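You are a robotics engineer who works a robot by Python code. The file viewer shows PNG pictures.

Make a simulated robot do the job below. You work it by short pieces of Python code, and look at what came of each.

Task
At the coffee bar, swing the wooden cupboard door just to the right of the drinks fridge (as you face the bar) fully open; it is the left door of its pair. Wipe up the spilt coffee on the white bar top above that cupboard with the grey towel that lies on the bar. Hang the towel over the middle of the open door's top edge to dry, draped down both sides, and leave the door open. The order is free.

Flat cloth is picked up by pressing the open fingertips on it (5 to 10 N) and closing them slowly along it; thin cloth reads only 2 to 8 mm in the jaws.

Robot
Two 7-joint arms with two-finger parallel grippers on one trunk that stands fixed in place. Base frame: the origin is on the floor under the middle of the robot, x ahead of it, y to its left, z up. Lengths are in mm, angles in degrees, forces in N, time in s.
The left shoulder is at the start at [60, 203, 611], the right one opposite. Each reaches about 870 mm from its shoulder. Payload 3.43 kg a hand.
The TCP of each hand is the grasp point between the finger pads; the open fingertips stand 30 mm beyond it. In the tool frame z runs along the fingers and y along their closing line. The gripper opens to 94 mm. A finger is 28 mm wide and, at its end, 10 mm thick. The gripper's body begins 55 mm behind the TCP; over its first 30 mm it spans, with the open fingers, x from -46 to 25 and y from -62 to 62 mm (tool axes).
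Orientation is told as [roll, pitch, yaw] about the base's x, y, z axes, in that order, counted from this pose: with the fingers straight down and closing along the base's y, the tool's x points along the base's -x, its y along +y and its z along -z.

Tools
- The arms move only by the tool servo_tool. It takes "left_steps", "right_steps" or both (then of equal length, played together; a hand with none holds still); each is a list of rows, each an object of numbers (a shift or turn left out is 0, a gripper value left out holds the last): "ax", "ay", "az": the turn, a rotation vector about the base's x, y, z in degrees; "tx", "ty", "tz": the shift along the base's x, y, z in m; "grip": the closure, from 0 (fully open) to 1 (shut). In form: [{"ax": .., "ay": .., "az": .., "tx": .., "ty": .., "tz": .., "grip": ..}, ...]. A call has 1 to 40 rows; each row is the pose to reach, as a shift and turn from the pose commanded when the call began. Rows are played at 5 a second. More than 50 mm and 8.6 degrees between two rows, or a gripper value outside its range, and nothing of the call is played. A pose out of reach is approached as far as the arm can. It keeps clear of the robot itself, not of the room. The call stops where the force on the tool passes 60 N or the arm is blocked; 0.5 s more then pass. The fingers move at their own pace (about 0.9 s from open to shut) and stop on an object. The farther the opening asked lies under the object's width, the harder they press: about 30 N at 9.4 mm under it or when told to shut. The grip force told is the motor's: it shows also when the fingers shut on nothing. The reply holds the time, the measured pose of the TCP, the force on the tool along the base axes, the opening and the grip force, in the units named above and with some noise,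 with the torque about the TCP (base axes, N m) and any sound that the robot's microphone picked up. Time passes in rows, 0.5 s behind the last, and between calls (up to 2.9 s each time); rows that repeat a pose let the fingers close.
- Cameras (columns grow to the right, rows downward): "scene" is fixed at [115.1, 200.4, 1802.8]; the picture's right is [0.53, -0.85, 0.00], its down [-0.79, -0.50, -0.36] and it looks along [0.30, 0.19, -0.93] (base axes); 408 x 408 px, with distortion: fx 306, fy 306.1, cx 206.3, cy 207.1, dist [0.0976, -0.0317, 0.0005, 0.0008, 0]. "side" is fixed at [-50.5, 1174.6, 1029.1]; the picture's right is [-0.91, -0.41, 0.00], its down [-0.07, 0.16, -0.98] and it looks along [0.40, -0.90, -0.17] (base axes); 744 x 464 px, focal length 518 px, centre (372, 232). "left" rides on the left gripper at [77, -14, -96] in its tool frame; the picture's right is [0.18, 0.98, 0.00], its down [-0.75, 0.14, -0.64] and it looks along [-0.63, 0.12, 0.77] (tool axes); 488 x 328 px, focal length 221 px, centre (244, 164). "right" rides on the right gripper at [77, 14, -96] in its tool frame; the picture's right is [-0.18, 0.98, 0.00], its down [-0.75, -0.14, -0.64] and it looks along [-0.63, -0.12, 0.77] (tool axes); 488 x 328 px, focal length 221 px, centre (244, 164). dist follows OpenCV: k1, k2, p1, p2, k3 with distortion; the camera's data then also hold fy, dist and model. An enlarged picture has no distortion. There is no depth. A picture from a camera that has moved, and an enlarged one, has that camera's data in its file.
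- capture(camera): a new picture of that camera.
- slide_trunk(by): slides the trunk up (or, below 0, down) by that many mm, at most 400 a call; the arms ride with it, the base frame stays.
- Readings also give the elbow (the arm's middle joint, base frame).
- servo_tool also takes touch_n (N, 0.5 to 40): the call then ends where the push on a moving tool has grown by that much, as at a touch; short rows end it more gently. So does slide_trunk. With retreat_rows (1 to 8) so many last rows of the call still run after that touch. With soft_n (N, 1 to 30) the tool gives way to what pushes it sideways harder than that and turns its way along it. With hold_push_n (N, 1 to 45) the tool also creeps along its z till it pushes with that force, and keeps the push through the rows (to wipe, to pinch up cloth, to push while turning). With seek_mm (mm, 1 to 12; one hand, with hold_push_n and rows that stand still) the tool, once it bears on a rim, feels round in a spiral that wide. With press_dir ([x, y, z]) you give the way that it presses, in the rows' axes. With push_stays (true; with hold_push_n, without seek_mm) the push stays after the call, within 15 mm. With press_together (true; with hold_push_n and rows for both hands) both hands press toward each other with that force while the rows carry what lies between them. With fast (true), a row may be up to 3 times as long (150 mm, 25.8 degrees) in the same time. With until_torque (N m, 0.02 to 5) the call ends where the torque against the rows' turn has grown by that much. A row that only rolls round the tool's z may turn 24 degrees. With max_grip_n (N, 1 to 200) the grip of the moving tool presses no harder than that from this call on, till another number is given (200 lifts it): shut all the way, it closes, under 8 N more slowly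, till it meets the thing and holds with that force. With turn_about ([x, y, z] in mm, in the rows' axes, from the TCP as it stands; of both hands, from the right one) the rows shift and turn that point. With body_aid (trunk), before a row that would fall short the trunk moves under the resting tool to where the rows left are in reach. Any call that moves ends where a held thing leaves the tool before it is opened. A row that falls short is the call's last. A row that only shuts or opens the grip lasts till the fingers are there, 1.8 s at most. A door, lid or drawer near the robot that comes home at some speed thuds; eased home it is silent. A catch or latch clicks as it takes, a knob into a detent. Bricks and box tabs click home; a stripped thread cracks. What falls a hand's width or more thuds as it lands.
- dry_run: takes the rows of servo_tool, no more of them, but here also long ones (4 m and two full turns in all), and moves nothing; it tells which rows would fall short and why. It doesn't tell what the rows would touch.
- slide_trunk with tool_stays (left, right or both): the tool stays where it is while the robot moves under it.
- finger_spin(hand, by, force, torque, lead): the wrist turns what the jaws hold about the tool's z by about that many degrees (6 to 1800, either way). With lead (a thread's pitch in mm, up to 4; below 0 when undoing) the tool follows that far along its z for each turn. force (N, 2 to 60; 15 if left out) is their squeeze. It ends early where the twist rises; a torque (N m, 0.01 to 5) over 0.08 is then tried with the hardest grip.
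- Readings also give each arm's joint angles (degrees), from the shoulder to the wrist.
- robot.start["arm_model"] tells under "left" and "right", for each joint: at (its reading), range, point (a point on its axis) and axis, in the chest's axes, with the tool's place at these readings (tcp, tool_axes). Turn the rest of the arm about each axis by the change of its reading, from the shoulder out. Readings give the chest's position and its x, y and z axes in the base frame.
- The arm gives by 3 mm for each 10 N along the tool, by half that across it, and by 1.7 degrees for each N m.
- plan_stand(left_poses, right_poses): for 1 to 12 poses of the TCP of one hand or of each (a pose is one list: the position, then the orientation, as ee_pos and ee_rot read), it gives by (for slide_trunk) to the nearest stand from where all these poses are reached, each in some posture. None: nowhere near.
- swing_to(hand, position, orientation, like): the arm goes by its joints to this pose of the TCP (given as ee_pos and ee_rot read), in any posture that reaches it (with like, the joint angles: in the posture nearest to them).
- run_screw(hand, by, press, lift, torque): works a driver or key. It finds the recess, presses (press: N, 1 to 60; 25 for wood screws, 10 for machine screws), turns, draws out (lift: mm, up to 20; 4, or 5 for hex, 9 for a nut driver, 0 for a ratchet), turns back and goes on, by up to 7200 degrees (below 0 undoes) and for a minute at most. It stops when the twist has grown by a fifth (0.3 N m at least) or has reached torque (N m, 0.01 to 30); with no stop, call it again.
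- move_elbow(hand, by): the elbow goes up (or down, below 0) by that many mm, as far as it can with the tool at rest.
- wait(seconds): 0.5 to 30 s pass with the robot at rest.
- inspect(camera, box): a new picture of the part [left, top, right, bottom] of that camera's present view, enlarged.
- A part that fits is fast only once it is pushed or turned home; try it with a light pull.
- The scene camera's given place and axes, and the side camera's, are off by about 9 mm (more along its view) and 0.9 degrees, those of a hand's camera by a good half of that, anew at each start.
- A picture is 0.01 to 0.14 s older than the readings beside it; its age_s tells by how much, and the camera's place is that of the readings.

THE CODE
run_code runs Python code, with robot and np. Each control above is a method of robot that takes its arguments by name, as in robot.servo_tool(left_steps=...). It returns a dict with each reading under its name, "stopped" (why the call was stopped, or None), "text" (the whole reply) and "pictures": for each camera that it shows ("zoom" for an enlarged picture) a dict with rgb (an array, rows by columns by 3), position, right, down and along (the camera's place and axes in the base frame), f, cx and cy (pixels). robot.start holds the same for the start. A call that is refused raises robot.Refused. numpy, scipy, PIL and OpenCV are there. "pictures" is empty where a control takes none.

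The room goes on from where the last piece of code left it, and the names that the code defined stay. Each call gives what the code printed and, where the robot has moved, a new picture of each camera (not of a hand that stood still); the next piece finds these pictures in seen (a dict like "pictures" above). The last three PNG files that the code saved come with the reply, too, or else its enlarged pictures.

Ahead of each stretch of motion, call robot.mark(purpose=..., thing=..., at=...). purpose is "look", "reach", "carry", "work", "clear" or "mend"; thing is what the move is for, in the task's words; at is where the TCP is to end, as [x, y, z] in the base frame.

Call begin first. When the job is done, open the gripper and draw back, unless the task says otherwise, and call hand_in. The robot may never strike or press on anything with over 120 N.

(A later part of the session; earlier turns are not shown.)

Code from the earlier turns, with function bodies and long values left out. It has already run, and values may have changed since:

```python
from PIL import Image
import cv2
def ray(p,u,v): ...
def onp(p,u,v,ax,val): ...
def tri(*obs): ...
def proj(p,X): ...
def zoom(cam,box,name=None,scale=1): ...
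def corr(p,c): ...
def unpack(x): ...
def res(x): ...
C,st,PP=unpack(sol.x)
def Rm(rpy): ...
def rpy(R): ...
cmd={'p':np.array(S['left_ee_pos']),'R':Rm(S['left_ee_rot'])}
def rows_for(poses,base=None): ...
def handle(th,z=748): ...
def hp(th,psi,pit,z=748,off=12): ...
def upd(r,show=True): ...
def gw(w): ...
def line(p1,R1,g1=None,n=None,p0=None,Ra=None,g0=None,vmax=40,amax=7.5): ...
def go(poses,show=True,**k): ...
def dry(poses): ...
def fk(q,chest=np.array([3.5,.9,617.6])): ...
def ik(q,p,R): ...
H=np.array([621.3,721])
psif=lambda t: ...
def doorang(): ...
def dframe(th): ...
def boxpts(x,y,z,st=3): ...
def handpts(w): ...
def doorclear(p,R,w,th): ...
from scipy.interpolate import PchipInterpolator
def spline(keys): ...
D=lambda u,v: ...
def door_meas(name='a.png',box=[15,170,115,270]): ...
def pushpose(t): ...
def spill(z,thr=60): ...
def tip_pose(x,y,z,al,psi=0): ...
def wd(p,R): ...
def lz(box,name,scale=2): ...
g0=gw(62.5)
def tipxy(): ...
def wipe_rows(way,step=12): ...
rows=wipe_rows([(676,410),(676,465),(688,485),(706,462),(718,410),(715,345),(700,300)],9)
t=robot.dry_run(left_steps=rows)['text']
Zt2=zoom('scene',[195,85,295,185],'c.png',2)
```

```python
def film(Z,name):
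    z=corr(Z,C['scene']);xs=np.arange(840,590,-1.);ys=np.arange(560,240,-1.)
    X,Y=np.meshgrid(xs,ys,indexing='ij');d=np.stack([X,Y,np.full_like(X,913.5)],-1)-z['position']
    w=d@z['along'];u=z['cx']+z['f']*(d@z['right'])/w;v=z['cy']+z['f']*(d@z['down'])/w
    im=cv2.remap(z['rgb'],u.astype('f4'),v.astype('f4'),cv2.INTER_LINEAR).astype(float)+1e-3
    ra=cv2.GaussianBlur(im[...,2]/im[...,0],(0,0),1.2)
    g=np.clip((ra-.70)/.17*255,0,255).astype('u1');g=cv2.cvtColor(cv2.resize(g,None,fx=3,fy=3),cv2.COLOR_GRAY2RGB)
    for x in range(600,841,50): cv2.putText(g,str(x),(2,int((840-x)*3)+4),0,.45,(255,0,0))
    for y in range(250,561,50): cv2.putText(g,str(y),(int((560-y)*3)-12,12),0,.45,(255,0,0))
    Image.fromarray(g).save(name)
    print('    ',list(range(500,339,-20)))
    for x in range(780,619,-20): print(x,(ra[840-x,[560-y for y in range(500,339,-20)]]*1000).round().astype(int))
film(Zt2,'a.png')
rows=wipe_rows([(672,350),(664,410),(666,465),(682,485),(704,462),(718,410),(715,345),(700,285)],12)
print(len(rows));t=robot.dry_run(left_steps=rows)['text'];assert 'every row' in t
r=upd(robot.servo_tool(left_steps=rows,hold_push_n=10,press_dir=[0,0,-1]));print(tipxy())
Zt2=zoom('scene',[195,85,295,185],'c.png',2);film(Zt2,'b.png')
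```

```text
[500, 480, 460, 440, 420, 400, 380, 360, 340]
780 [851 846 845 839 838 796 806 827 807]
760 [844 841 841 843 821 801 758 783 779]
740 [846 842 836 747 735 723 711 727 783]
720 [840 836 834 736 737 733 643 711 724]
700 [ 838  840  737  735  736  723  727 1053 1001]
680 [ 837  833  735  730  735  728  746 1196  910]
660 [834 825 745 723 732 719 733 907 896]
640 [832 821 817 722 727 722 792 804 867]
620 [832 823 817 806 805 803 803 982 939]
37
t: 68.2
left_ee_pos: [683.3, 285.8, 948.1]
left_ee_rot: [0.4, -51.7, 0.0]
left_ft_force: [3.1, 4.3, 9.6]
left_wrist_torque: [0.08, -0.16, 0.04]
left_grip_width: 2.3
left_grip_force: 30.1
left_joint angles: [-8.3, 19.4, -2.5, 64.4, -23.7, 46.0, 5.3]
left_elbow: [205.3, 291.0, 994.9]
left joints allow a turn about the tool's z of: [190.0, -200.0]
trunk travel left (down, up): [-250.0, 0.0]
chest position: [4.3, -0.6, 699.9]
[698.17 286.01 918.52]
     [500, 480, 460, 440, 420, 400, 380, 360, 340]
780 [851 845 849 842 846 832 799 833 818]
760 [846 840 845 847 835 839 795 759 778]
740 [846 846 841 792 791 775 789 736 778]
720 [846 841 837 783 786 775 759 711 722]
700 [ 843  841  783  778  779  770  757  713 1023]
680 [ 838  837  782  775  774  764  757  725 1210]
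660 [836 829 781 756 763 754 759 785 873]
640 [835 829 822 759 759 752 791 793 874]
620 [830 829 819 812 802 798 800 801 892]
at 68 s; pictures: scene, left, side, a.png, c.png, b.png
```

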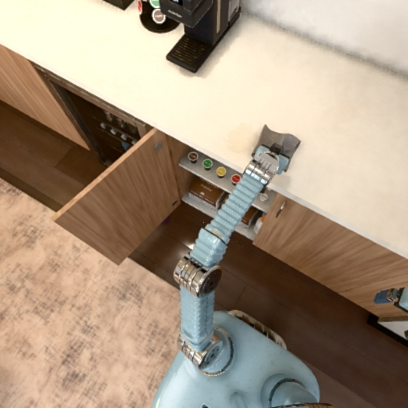

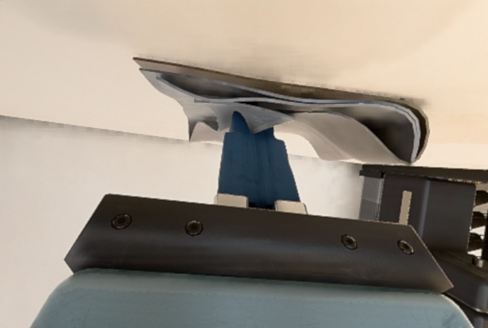

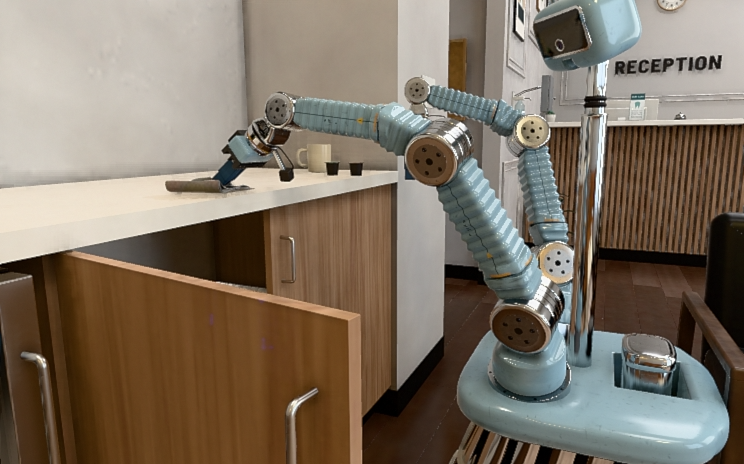

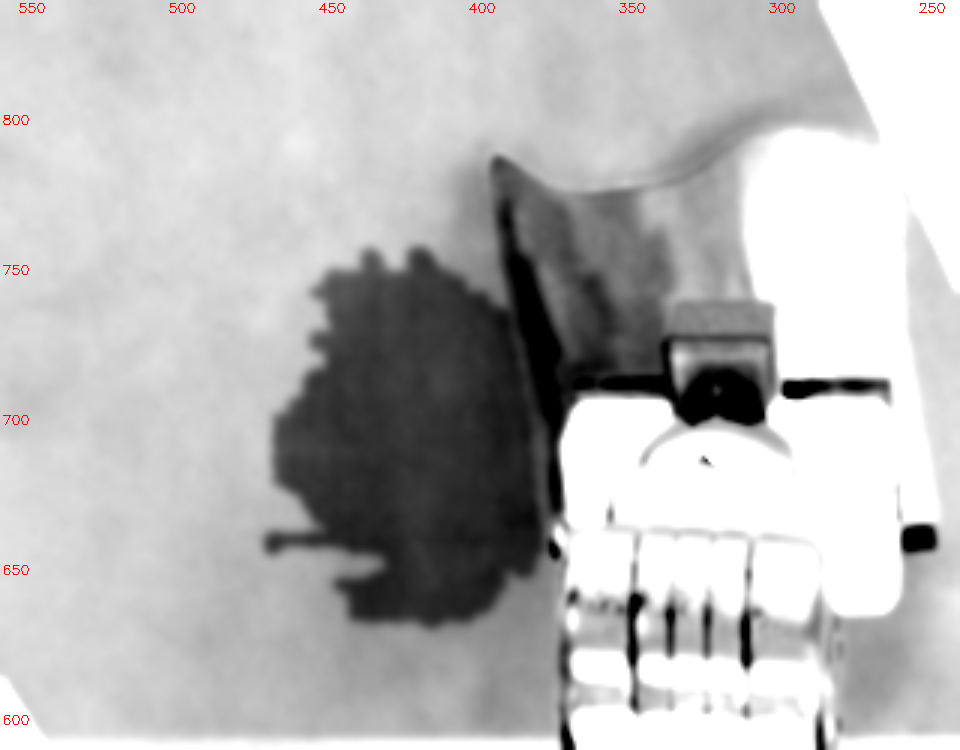

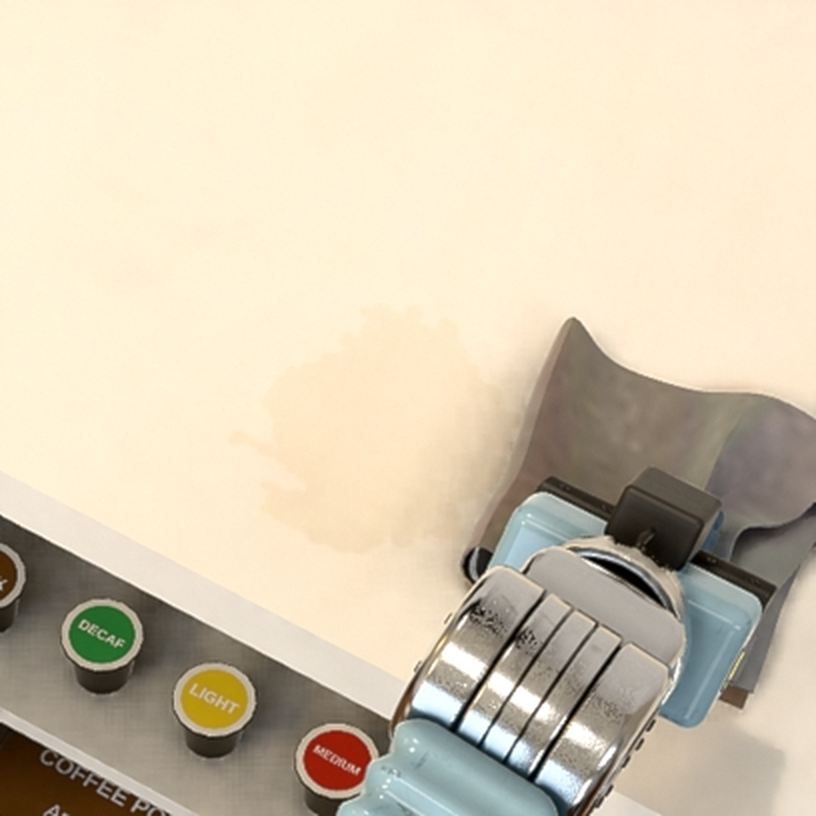

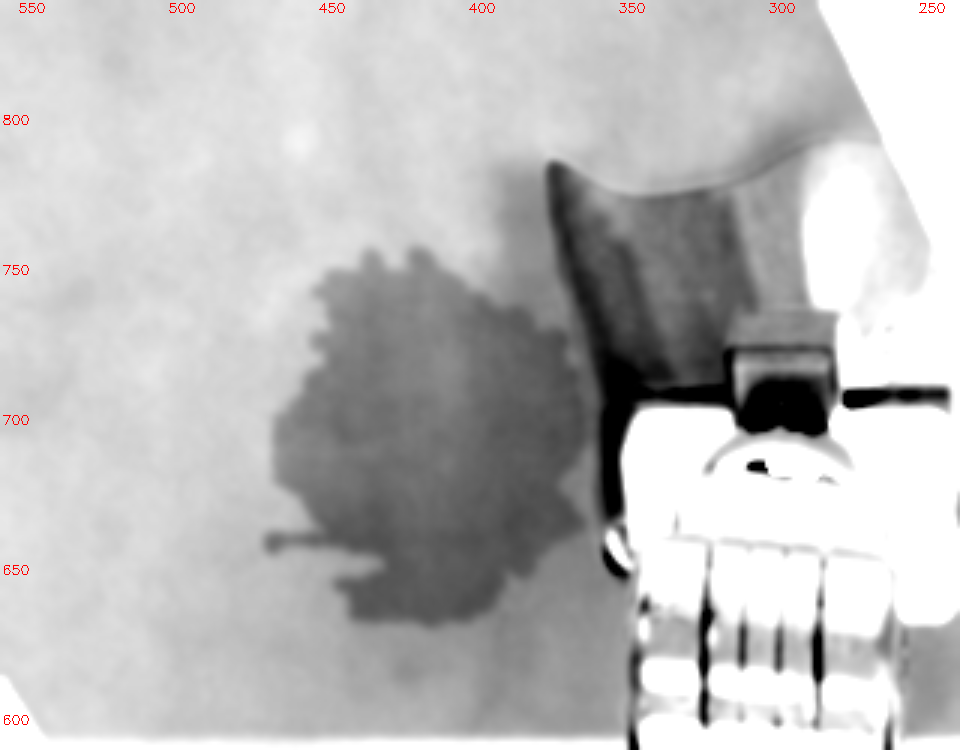

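```python
cx,cy=678,420
circ=lambda a:(cx-20*np.cos(a),cy+34*np.sin(a))
way=[(668,350)]+[circ(a) for a in np.arange(0,2*2*np.pi+.01,np.pi/6)]
rows=wipe_rows(way,13);print(len(rows))
robot.mark(purpose='work',thing='spilt coffee',at=[637.,540.,948.])
r=upd(robot.servo_tool(left_steps=rows,hold_push_n=8,press_dir=[0,0,-1]),False);print(r['stopped'],tipxy(),r['left_grip_width'])
assert r['stopped'] is None
way=[circ(a) for a in np.arange(np.pi/6,2*2*np.pi+.01,np.pi/6)]+[(656,480),(650,542)]
rows=wipe_rows(way,12.6);print(len(rows));t=robot.dry_run(left_steps=rows)['text'];print(t);assert 'every row' in t
r=upd(robot.servo_tool(left_steps=rows,hold_push_n=8,press_dir=[0,0,-1]));print(tipxy())
z=lz([100,25,420,200],'a.png')
Zt2=zoom('scene',[185,85,285,185],'c.png',2);film(Zt2,'b.png')
```

```text
40
None [657.76 415.42 918.47] 2.3
40
every row is in reach
t: 85.1
left_ee_pos: [636.9, 544.0, 947.6]
left_ee_rot: [-0.4, -51.6, 0.1]
left_ft_force: [0.8, -3.5, 8.0]
left_wrist_torque: [-0.15, -0.14, -0.09]
left_grip_width: 2.3
left_grip_force: 29.5
left_joint angles: [23.9, 27.9, -2.7, 33.1, 11.1, 65.3, -35.0]
left_elbow: [235.3, 374.5, 934.3]
left joints allow a turn about the tool's z of: [140.0, -210.0]
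trunk travel left (down, up): [-250.0, 0.0]
chest position: [4.4, -0.9, 700.0]
[651.71 543.82 917.99]
     [500, 480, 460, 440, 420, 400, 380, 360, 340]
780 [836 836 841 840 843 837 843 858 850]
760 [833 831 843 849 841 850 849 840 838]
740 [820 838 841 841 840 839 836 848 837]
720 [851 836 847 841 841 842 842 845 850]
700 [875 848 841 844 841 835 836 844 838]
680 [865 836 840 843 840 835 833 839 838]
660 [905 842 835 833 839 826 833 840 836]
640 [913 851 849 838 840 827 836 842 838]
620 [917 855 856 844 840 836 838 838 833]
at 85 s; pictures: scene, left, side, a.png, c.png, b.png
```

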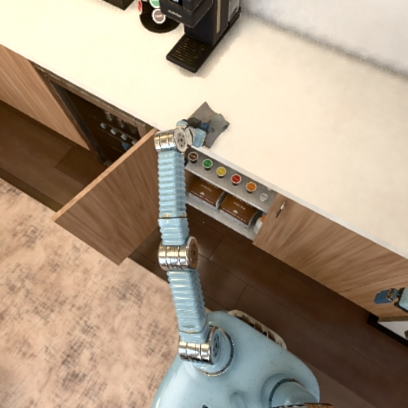

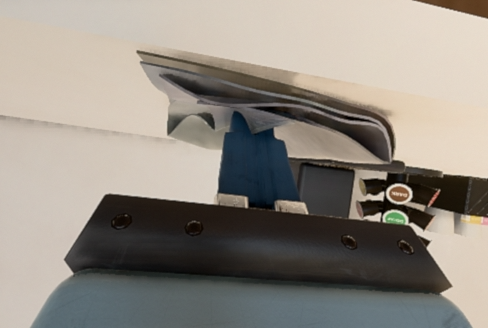

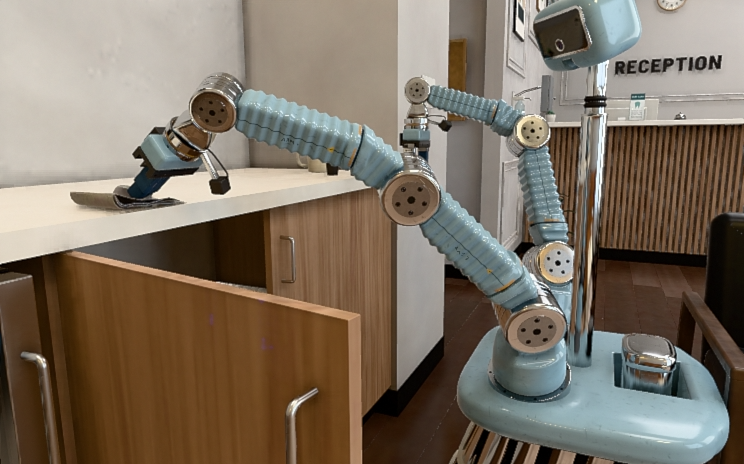

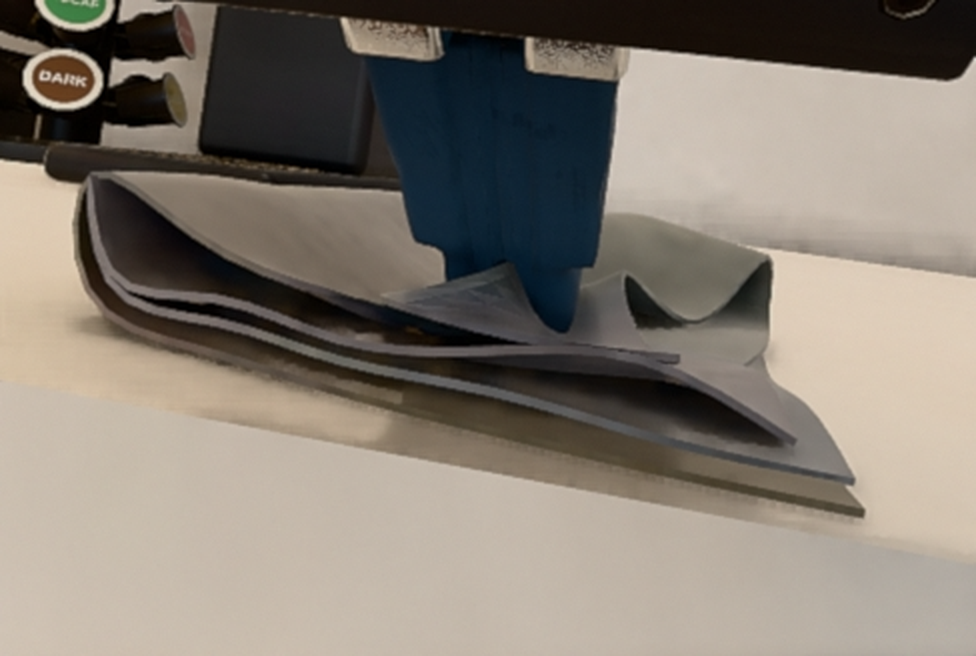

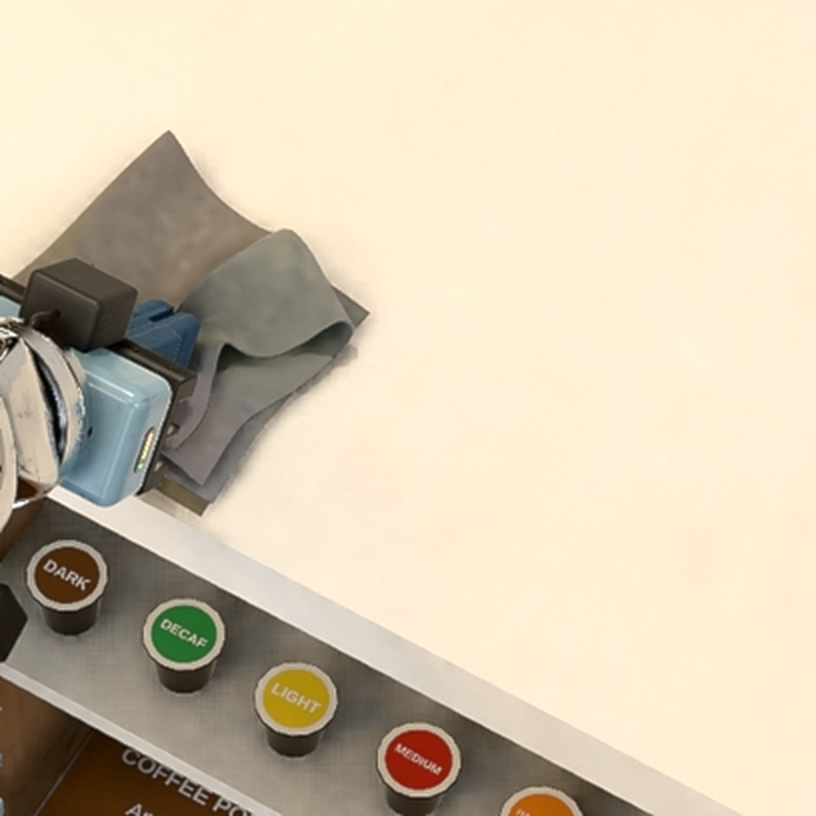

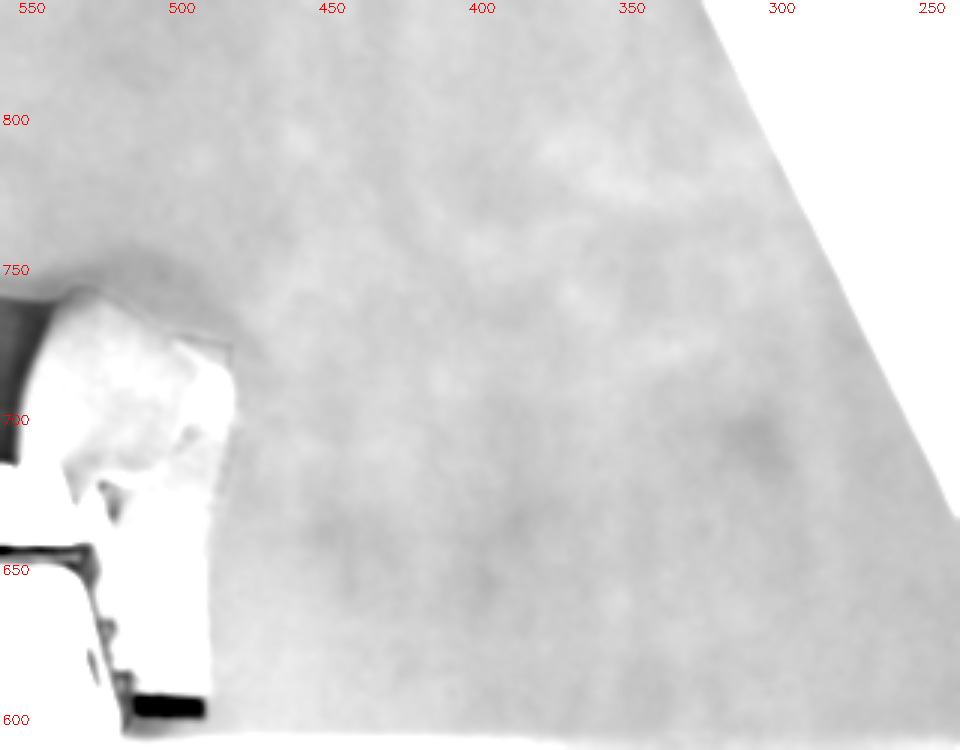

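```python
keys=[(0,cmd['p'],rpy(cmd['R']),0),(6,[630,545,1020],[0,-70,12],0),(13,[590,560,1135],[0,-92,30],0),(21,[480,600,1225],[0,-102,45],0)]
poses=spline(keys);print([wd(q[0],q[1]) for q in poses])
t=robot.dry_run(left_steps=rows_for(poses))['text'];print(t);assert 'every row' in t
robot.mark(purpose='carry',thing='grey towel',at=[365.,680.,810.])
r=go([(q[0],q[1]) for q in poses])
Zq=zoom('side',[0,0,420,262],'a.png',2)
Zt2=zoom('scene',[70,80,210,220],'c.png',2)
Zt3=zoom('scene',[185,85,285,185]);film(Zt3,'b.png')
```

```text
[657, 652, 646, 638, 632, 627, 622, 619, 616, 614, 612, 612, 613, 614, 614, 614, 614, 615, 615, 616, 616]
every row is in reach
t: 89.8
left_ee_pos: [482.4, 601.2, 1222.0]
left_ee_rot: [-179.1, -78.6, -135.4]
left_ft_force: [0.3, 0.4, -0.5]
left_wrist_torque: [-0.02, 0.0, -0.05]
left_grip_width: 2.4
left_grip_force: 30.0
left_joint angles: [-33.2, -1.0, -46.9, 59.1, -82.8, 24.0, 54.2]
left_elbow: [92.2, 333.4, 1016.3]
left joints allow a turn about the tool's z of: [220.0, -120.0]
trunk travel left (down, up): [-250.0, 0.0]
chest position: [4.4, -0.5, 699.9]
     [500, 480, 460, 440, 420, 400, 380, 360, 340]
780 [854 852 852 852 850 847 846 858 851]
760 [850 849 854 858 849 861 851 842 842]
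740 [845 852 849 850 841 847 842 854 840]
720 [849 850 847 845 845 853 844 846 851]
700 [846 856 843 849 844 846 836 847 839]
680 [846 851 844 844 848 844 836 841 837]
660 [840 843 840 833 844 838 834 841 838]
640 [841 838 845 832 837 835 834 839 840]
620 [836 838 838 840 834 844 836 836 837]
at 91 s; pictures: scene, left, side, a.png, c.png, b.png
```

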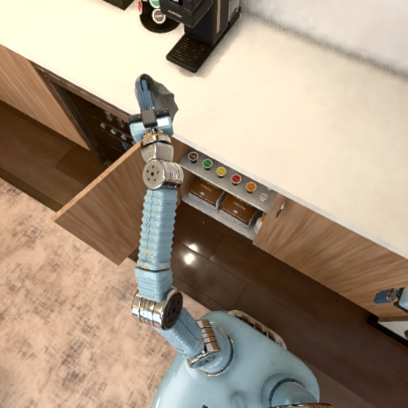

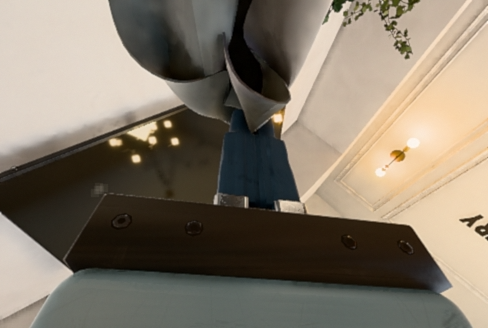

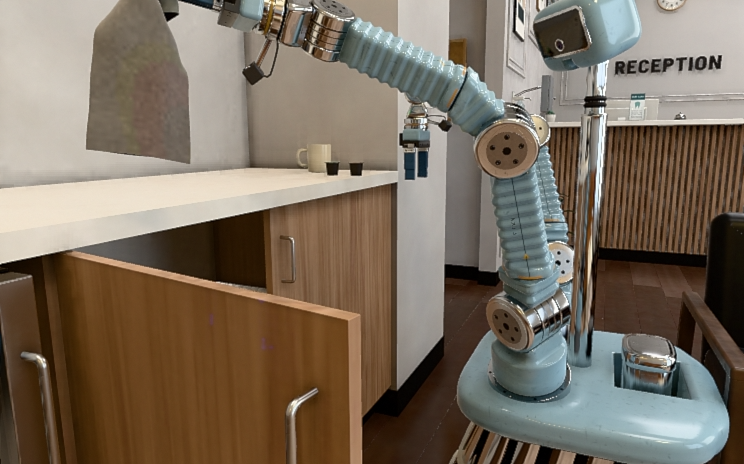

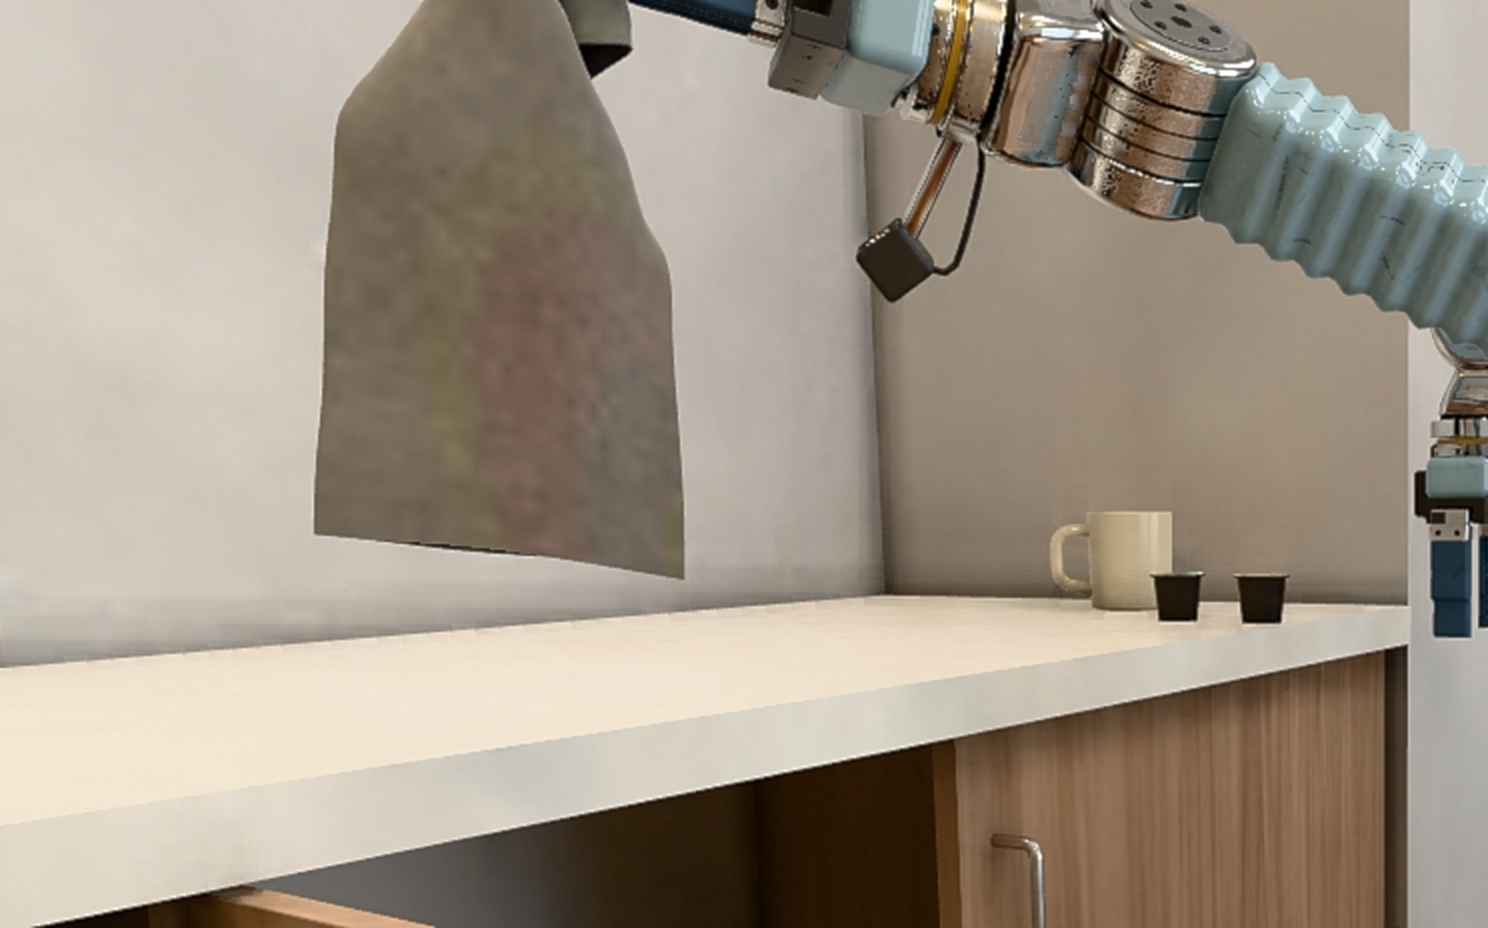

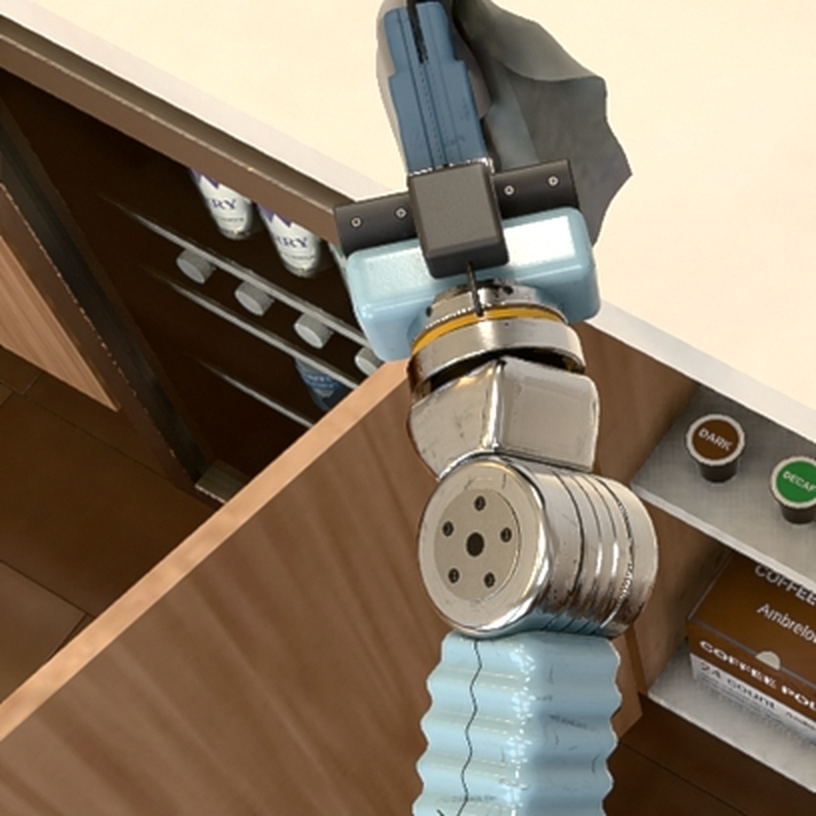

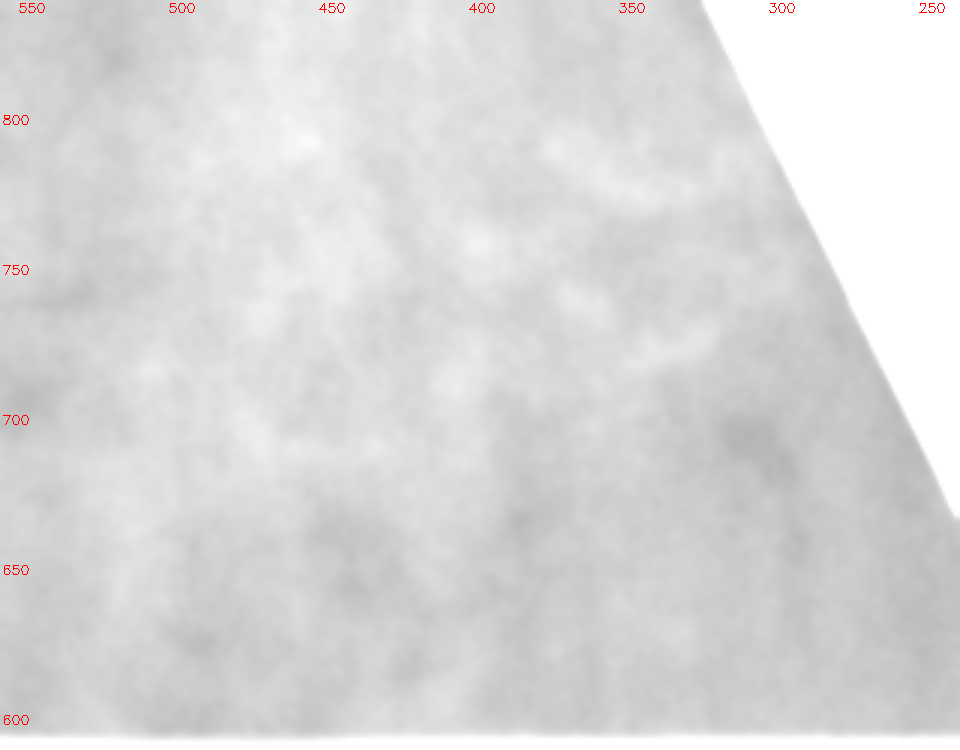

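```python
zq=corr(Zq,C['side']);print('tip',tipxy())
for n,u,v in(('far bottom',314,534),('near bottom',684,579),('far top',340,108),('near mid',668,265)):
    print(n,[onp(zq,u/2,v/2,1,y).round() for y in(560,590,620,650,680)])
Zt2=zoom('scene',[120,62,190,132],'c.png',2)
z=lz([80,0,360,188],'a.png')
Zq2=zoom('side',[20,0,290,170],'b.png',2)
```

```text
tip [ 504.98  624.12 1214.21]
far bottom [array([ 740.,  560., 1003.]), array([ 701.,  590., 1004.]), array([ 662.,  620., 1005.]), array([ 623.,  650., 1006.]), array([ 584.,  680., 1006.])]
near bottom [array([516., 560., 985.]), array([488., 590., 987.]), array([460., 620., 989.]), array([432., 650., 991.]), array([404., 680., 992.])]
far top [array([ 696.,  560., 1190.]), array([ 659.,  590., 1182.]), array([ 622.,  620., 1173.]), array([ 586.,  650., 1165.]), array([ 549.,  680., 1156.])]
near mid [array([ 514.,  560., 1113.]), array([ 486.,  590., 1109.]), array([ 458.,  620., 1104.]), array([ 430.,  650., 1100.]), array([ 402.,  680., 1095.])]
at 92 s; pictures: c.png, a.png, b.png
```

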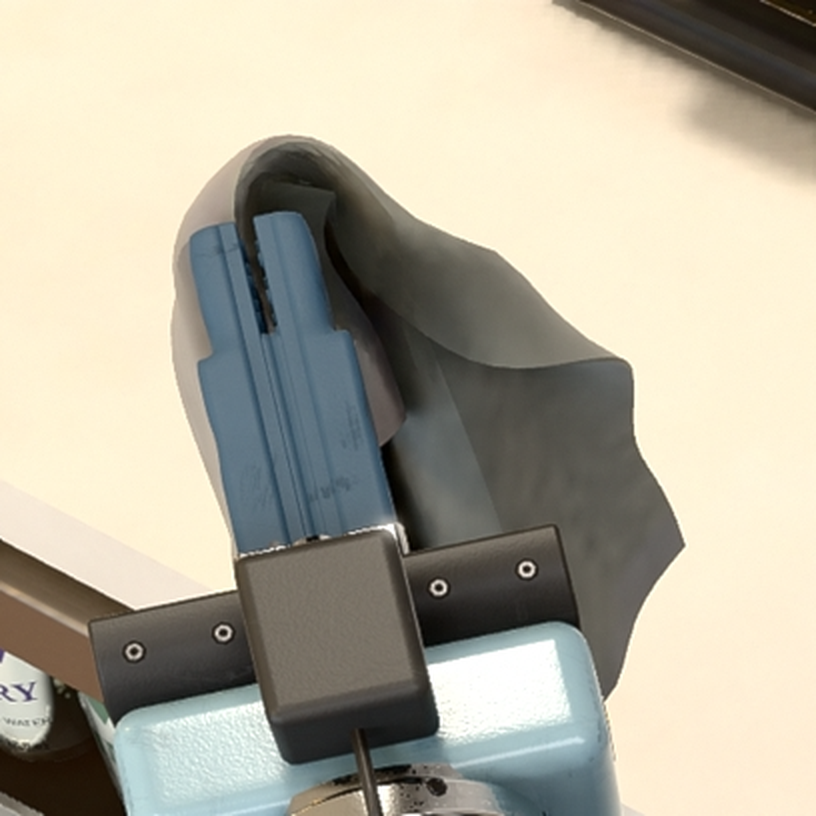

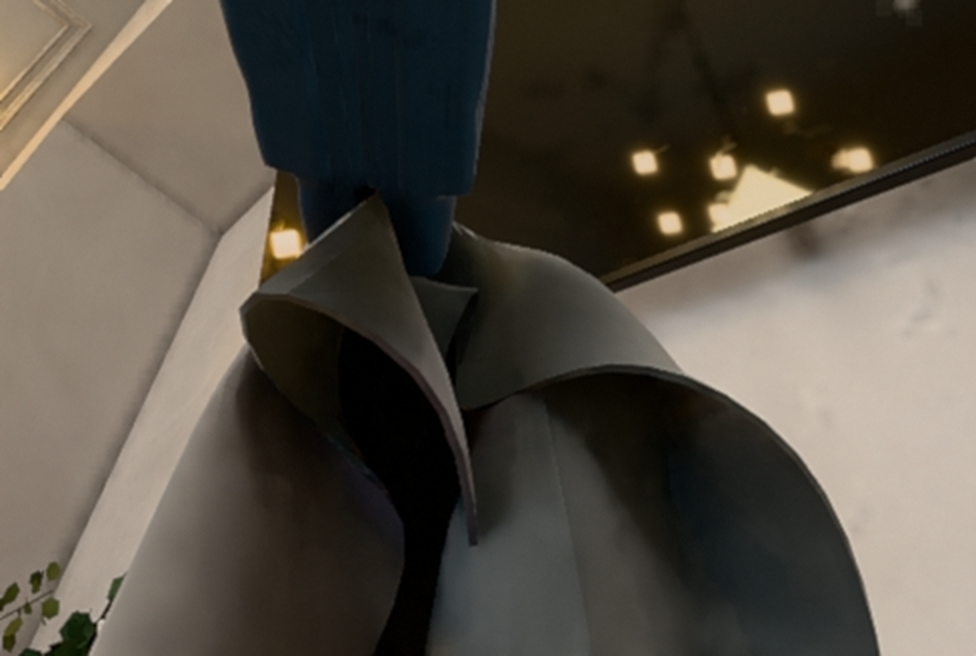

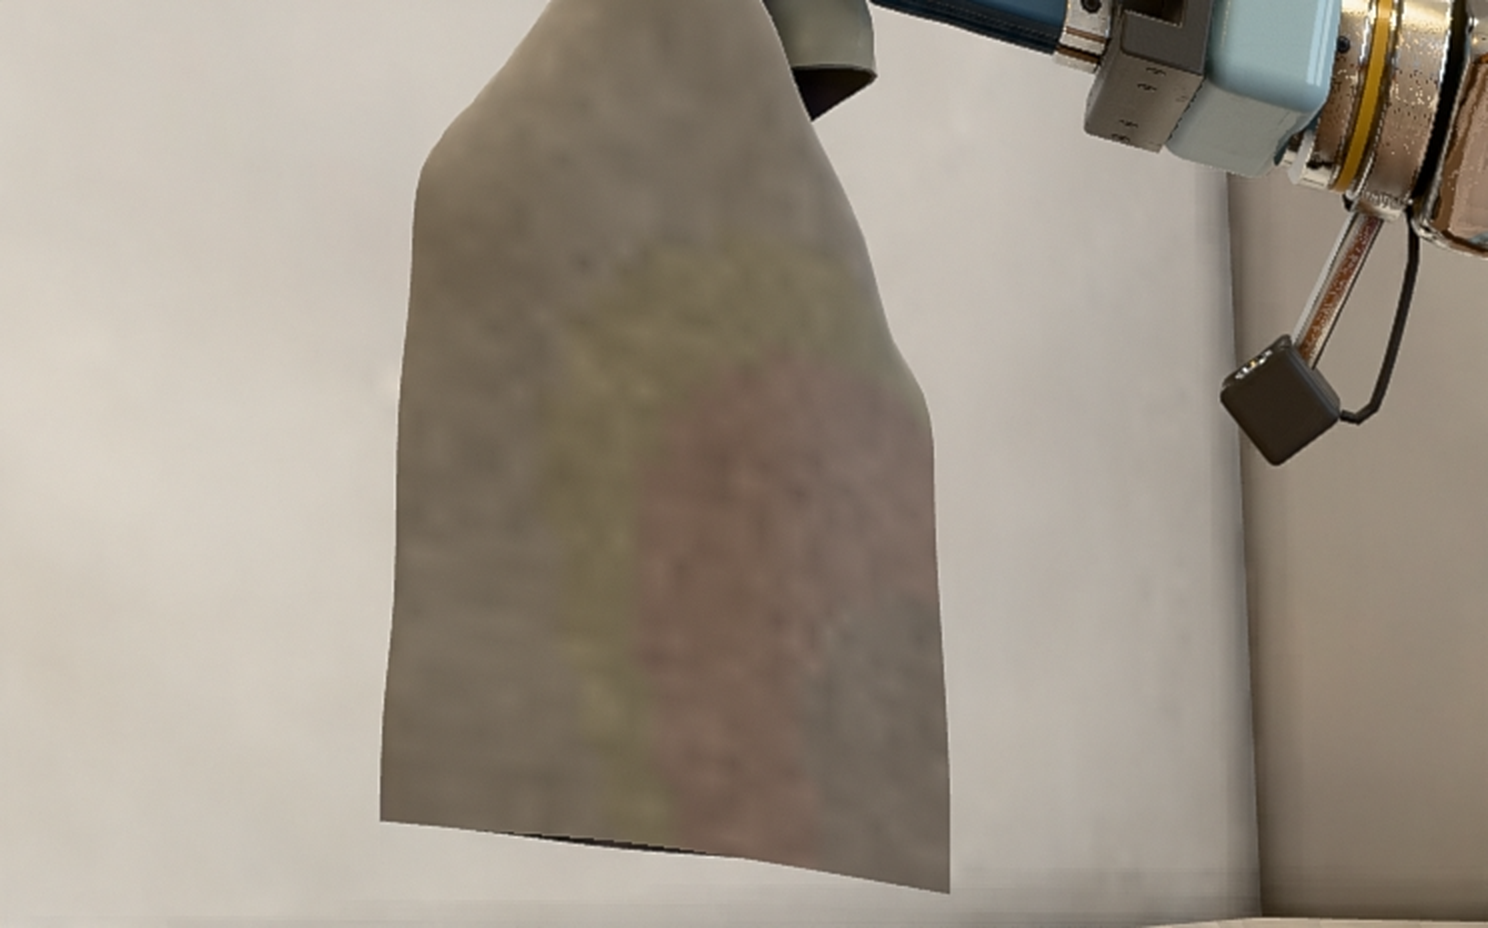

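```python
zt=corr(Zt2,C['scene']);zq2=corr(Zq2,C['side'])
un=lambda u,v:(487-u/2,327-v/2)
T=tipxy();f=cmd['R'][:,2].copy();f[2]=0;f/=np.linalg.norm(f);l=np.cross([0,0,1],f)
rel=lambda X:np.array([(X-T)@f,(X-T)@l,X[2]-T[2]]).round()
for uv in((660,368),(700,385),(760,430),(830,520),(878,650)):
    for s in((560,366),(630,362),(636,450),(683,545),(610,690)):
        X,e=tri((zt,s[0]/2,s[1]/2),(z,*un(*uv)))
        if e[0]<4:print(uv,s,rel(X),e)
print([rel(onp(zt,683/2,545/2,2,h)) for h in(1150,1100,1050,1000)])
print([rel(onp(zt,610/2,690/2,2,h)) for h in(1150,1100,1050,1000)])
print('far',[rel(onp(zq2,190,410,1,y)) for y in(670,680,690,700)])
print('near',[rel(onp(zq2,475,446,1,y)) for y in(590,600,610,620,630)])
eu,ev=dframe(99.8);M=np.r_[H,873]-248*eu-9*ev;print(M)
```

```text
(700, 385) (560, 366) [-17. -52. -21.] [3.6, 3.6]
(760, 430) (560, 366) [-15. -56. -25.] [0.1, 0.1]
(830, 520) (630, 362) [ -9. -68. -32.] [3.3, 3.3]
(878, 650) (630, 362) [ -1. -71. -43.] [0.7, 0.7]
(878, 650) (636, 450) [-19. -66. -49.] [3.4, 3.4]
[array([-36., -75., -64.]), array([   5.,  -79., -114.]), array([  45.,  -83., -164.]), array([  86.,  -87., -214.])]
[array([-71., -51., -64.]), array([ -33.,  -53., -114.]), array([   5.,  -55., -164.]), array([  44.,  -57., -214.])]
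far [array([  97.,  -34., -207.]), array([  95.,  -17., -207.]), array([  93.,   -1., -207.]), array([  91.,   15., -207.])]
near [array([ -36.,  -12., -227.]), array([ -35.,    1., -226.]), array([ -34.,   15., -226.]), array([ -34.,   29., -225.]), array([ -33.,   42., -225.])]
[375.39 754.34 873.  ]
at 92 s; pictures: none, as the robot has not moved
```

```python
def K(row,u,v,z,al,psi,w=0):
    X=M+u*eu+v*ev;p,R=tip_pose(X[0],X[1],z,al,psi);return (row,p,[0,-90+al,psi],w)
keys=[(0,cmd['p'],[0,-101.5,45.3],0),K(10,-15,-10,1140,-12,27),K(16,-28,38,1115,-12,21),K(23,-28,15,1045,0,15)]
poses=spline(keys);print([wd(q[0],q[1]) for q in poses]);print([doorclear(q[0],q[1],2,99.8)[0] for q in poses])
t=robot.dry_run(left_steps=rows_for(poses))['text'];print(t);assert 'every row' in t
r=go([(q[0],q[1]) for q in poses])
Zq=zoom('side',[40,90,400,330],'a.png',2)
Zt2=zoom('scene',[55,100,165,210],'c.png',2)
z=lz([80,0,360,188],'b.png')
```

```text
[614, 609, 602, 596, 591, 589, 591, 594, 600, 606, 614, 622, 630, 637, 642, 643, 641, 639, 636, 633, 631, 630, 629]
[291.5, 284.2, 273.1, 259.2, 243.6, 227.1, 210.9, 195.9, 182.9, 172.8, 164.4, 156.4, 149.7, 144.0, 138.7, 133.3, 126.8, 119.4, 112.1, 105.5, 99.0, 94.5, 92.9]
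every row is in reach
t: 97.3
left_ee_pos: [320.4, 767.0, 1059.6]
left_ee_rot: [149.9, -89.8, -135.1]
left_ft_force: [-0.1, -0.7, 0.5]
left_wrist_torque: [-0.02, 0.03, 0.06]
left_grip_width: 2.3
left_grip_force: 30.0
left_joint angles: [-70.1, -50.9, -41.1, 52.0, -53.6, 54.3, -30.6]
left_elbow: [-2.8, 511.0, 833.2]
left joints allow a turn about the tool's z of: [140.0, -240.0]
trunk travel left (down, up): [-250.0, 0.0]
chest position: [3.2, 1.5, 700.6]
at 98 s; pictures: scene, left, side, a.png, c.png, b.png
```

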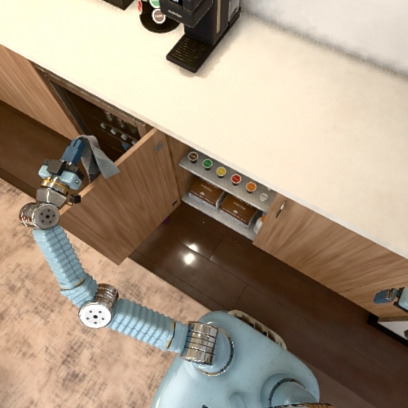

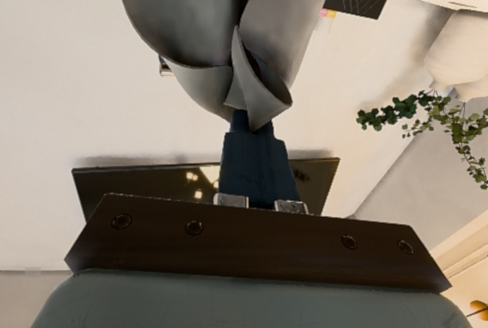

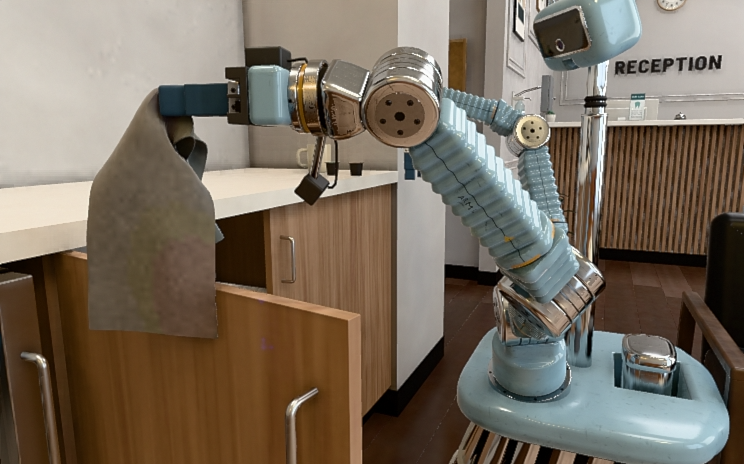

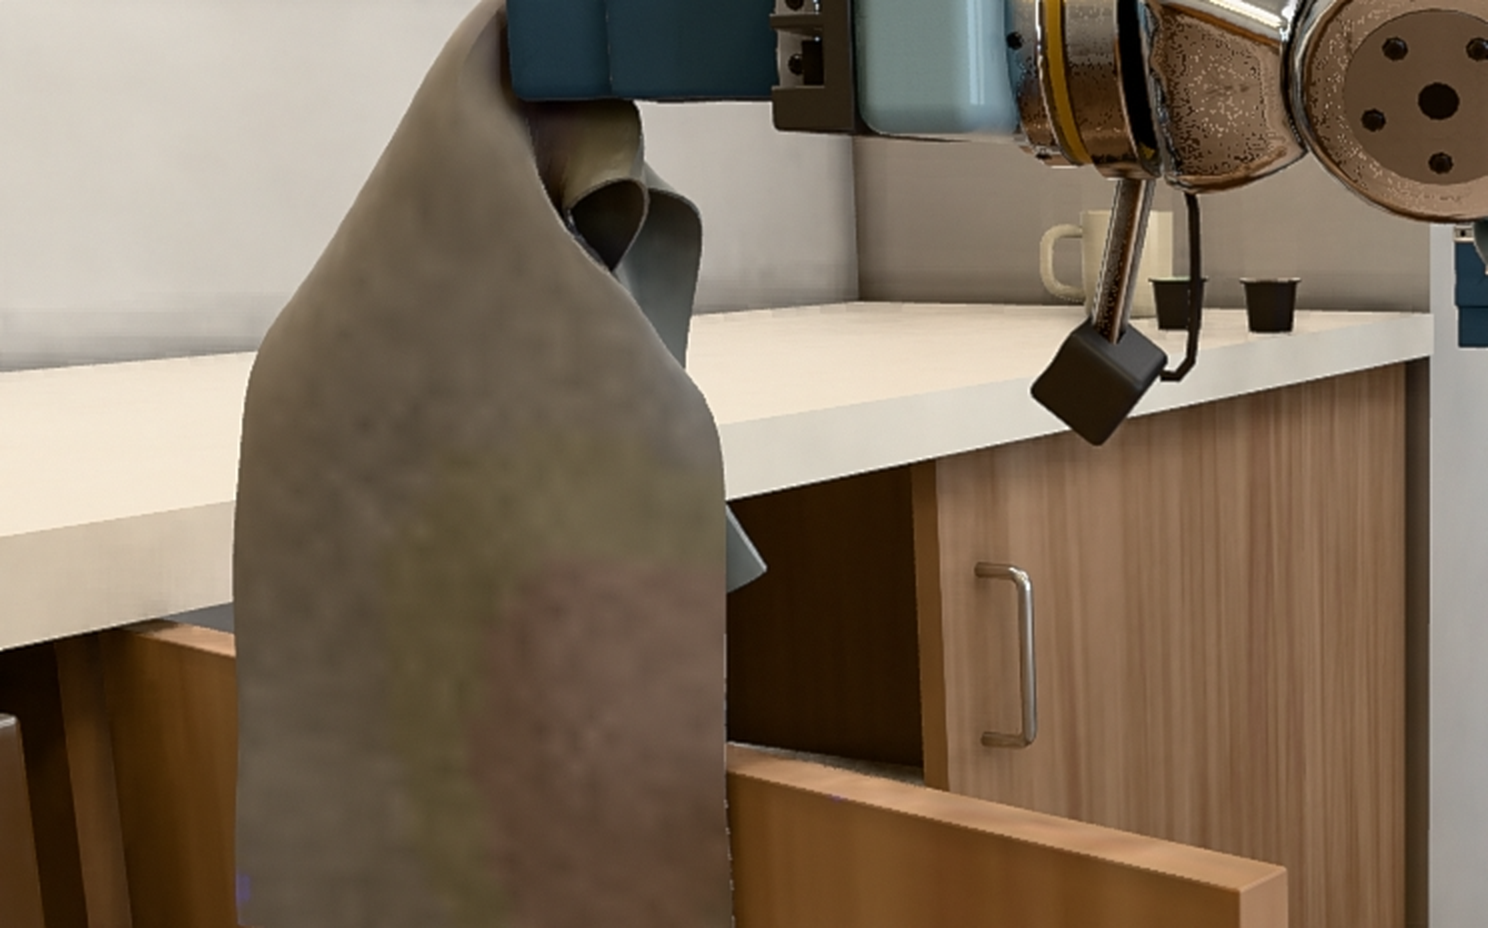

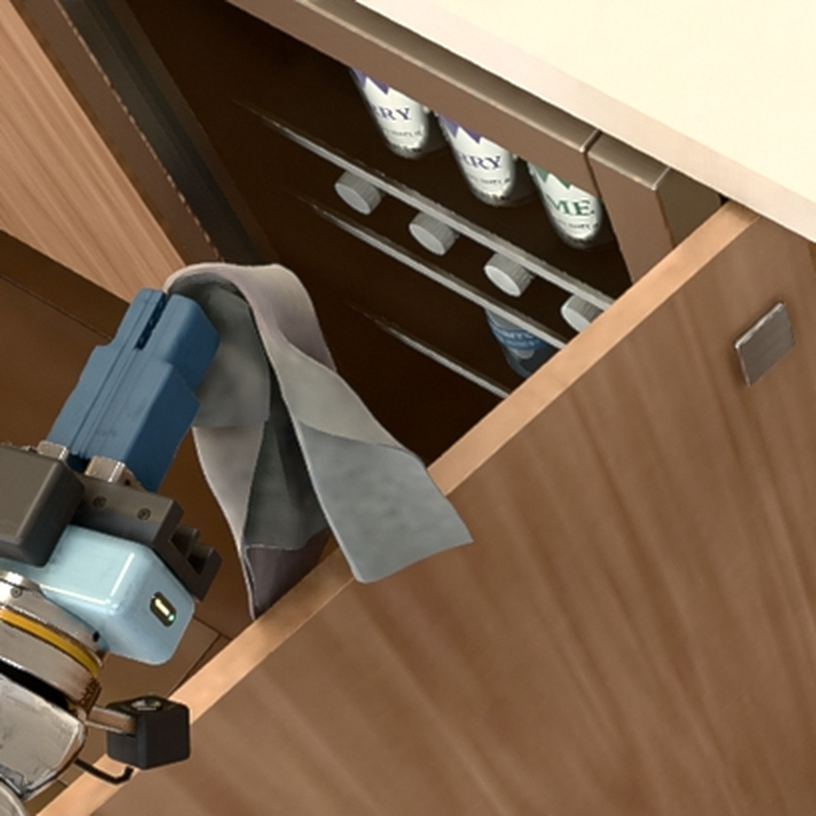

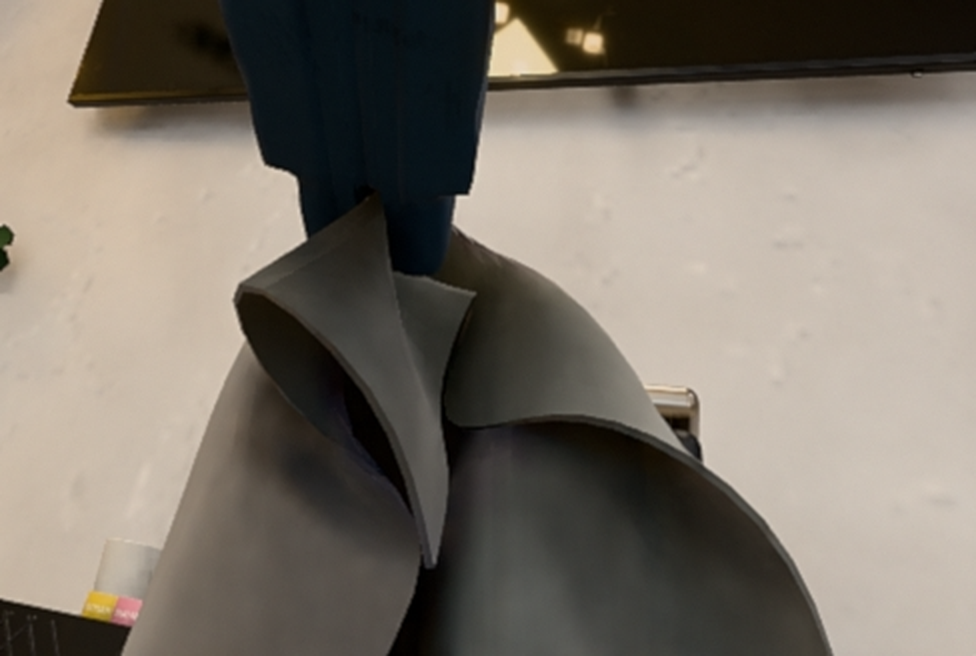

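```python
def ondoor(p,u,v,vv):
    o,d=ray(p,u,v);X=o+d*((vv-(o-M)@ev)/(d@ev));return np.array([(X-M)@eu,X[2]]).round()
sd=corr(seen['side'],C['side']);print(ondoor(sd,88,328,25),ondoor(sd,218,338,15))
keys=[(0,cmd['p'],[0,-90,15],0),K(8,-28,4,965,21,14),K(12,-28,-25,930,29,12),K(17,-28,-58,885,35,10)]
poses=spline(keys);print([wd(q[0],q[1]) for q in poses]);print([doorclear(q[0],q[1],2,99.8)[0] for q in poses])
t=robot.dry_run(left_steps=rows_for(poses))['text'];print(t);assert 'every row' in t
assert min(doorclear(q[0],q[1],2,99.8)[0] for q in poses)>25
r=go([(q[0],q[1]) for q in poses])
Zq=zoom('side',[40,190,440,450],'a.png',2)
Zt2=zoom('scene',[65,120,155,210],'c.png',2)
z=lz([100,0,488,260],'b.png')
```

```text
[140. 793.] [-90. 827.]
[630, 630, 631, 631, 632, 632, 632, 632, 629, 625, 620, 615, 608, 599, 591, 585, 583]
[92.2, 89.4, 85.4, 80.9, 76.5, 72.4, 69.1, 66.7, 66.1, 67.9, 65.7, 57.3, 48.6, 41.3, 38.5, 39.4, 40.5]
every row is in reach
t: 103.5
left_ee_pos: [321.0, 696.4, 911.7]
left_ee_rot: [-0.4, -55.2, 10.4]
left_ft_force: [-0.7, 1.1, 0.6]
left_wrist_torque: [0.01, 0.02, 0.06]
left_grip_width: 2.3
left_grip_force: 29.9
left_joint angles: [-58.7, -51.1, -47.9, 72.6, -56.4, 72.3, -19.2]
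left_elbow: [-47.0, 500.2, 834.8]
left joints allow a turn about the tool's z of: [160.0, -240.0]
trunk travel left (down, up): [-250.0, 0.0]
chest position: [3.1, 1.4, 701.0]
at 104 s; pictures: scene, left, side, a.png, c.png, b.png
```

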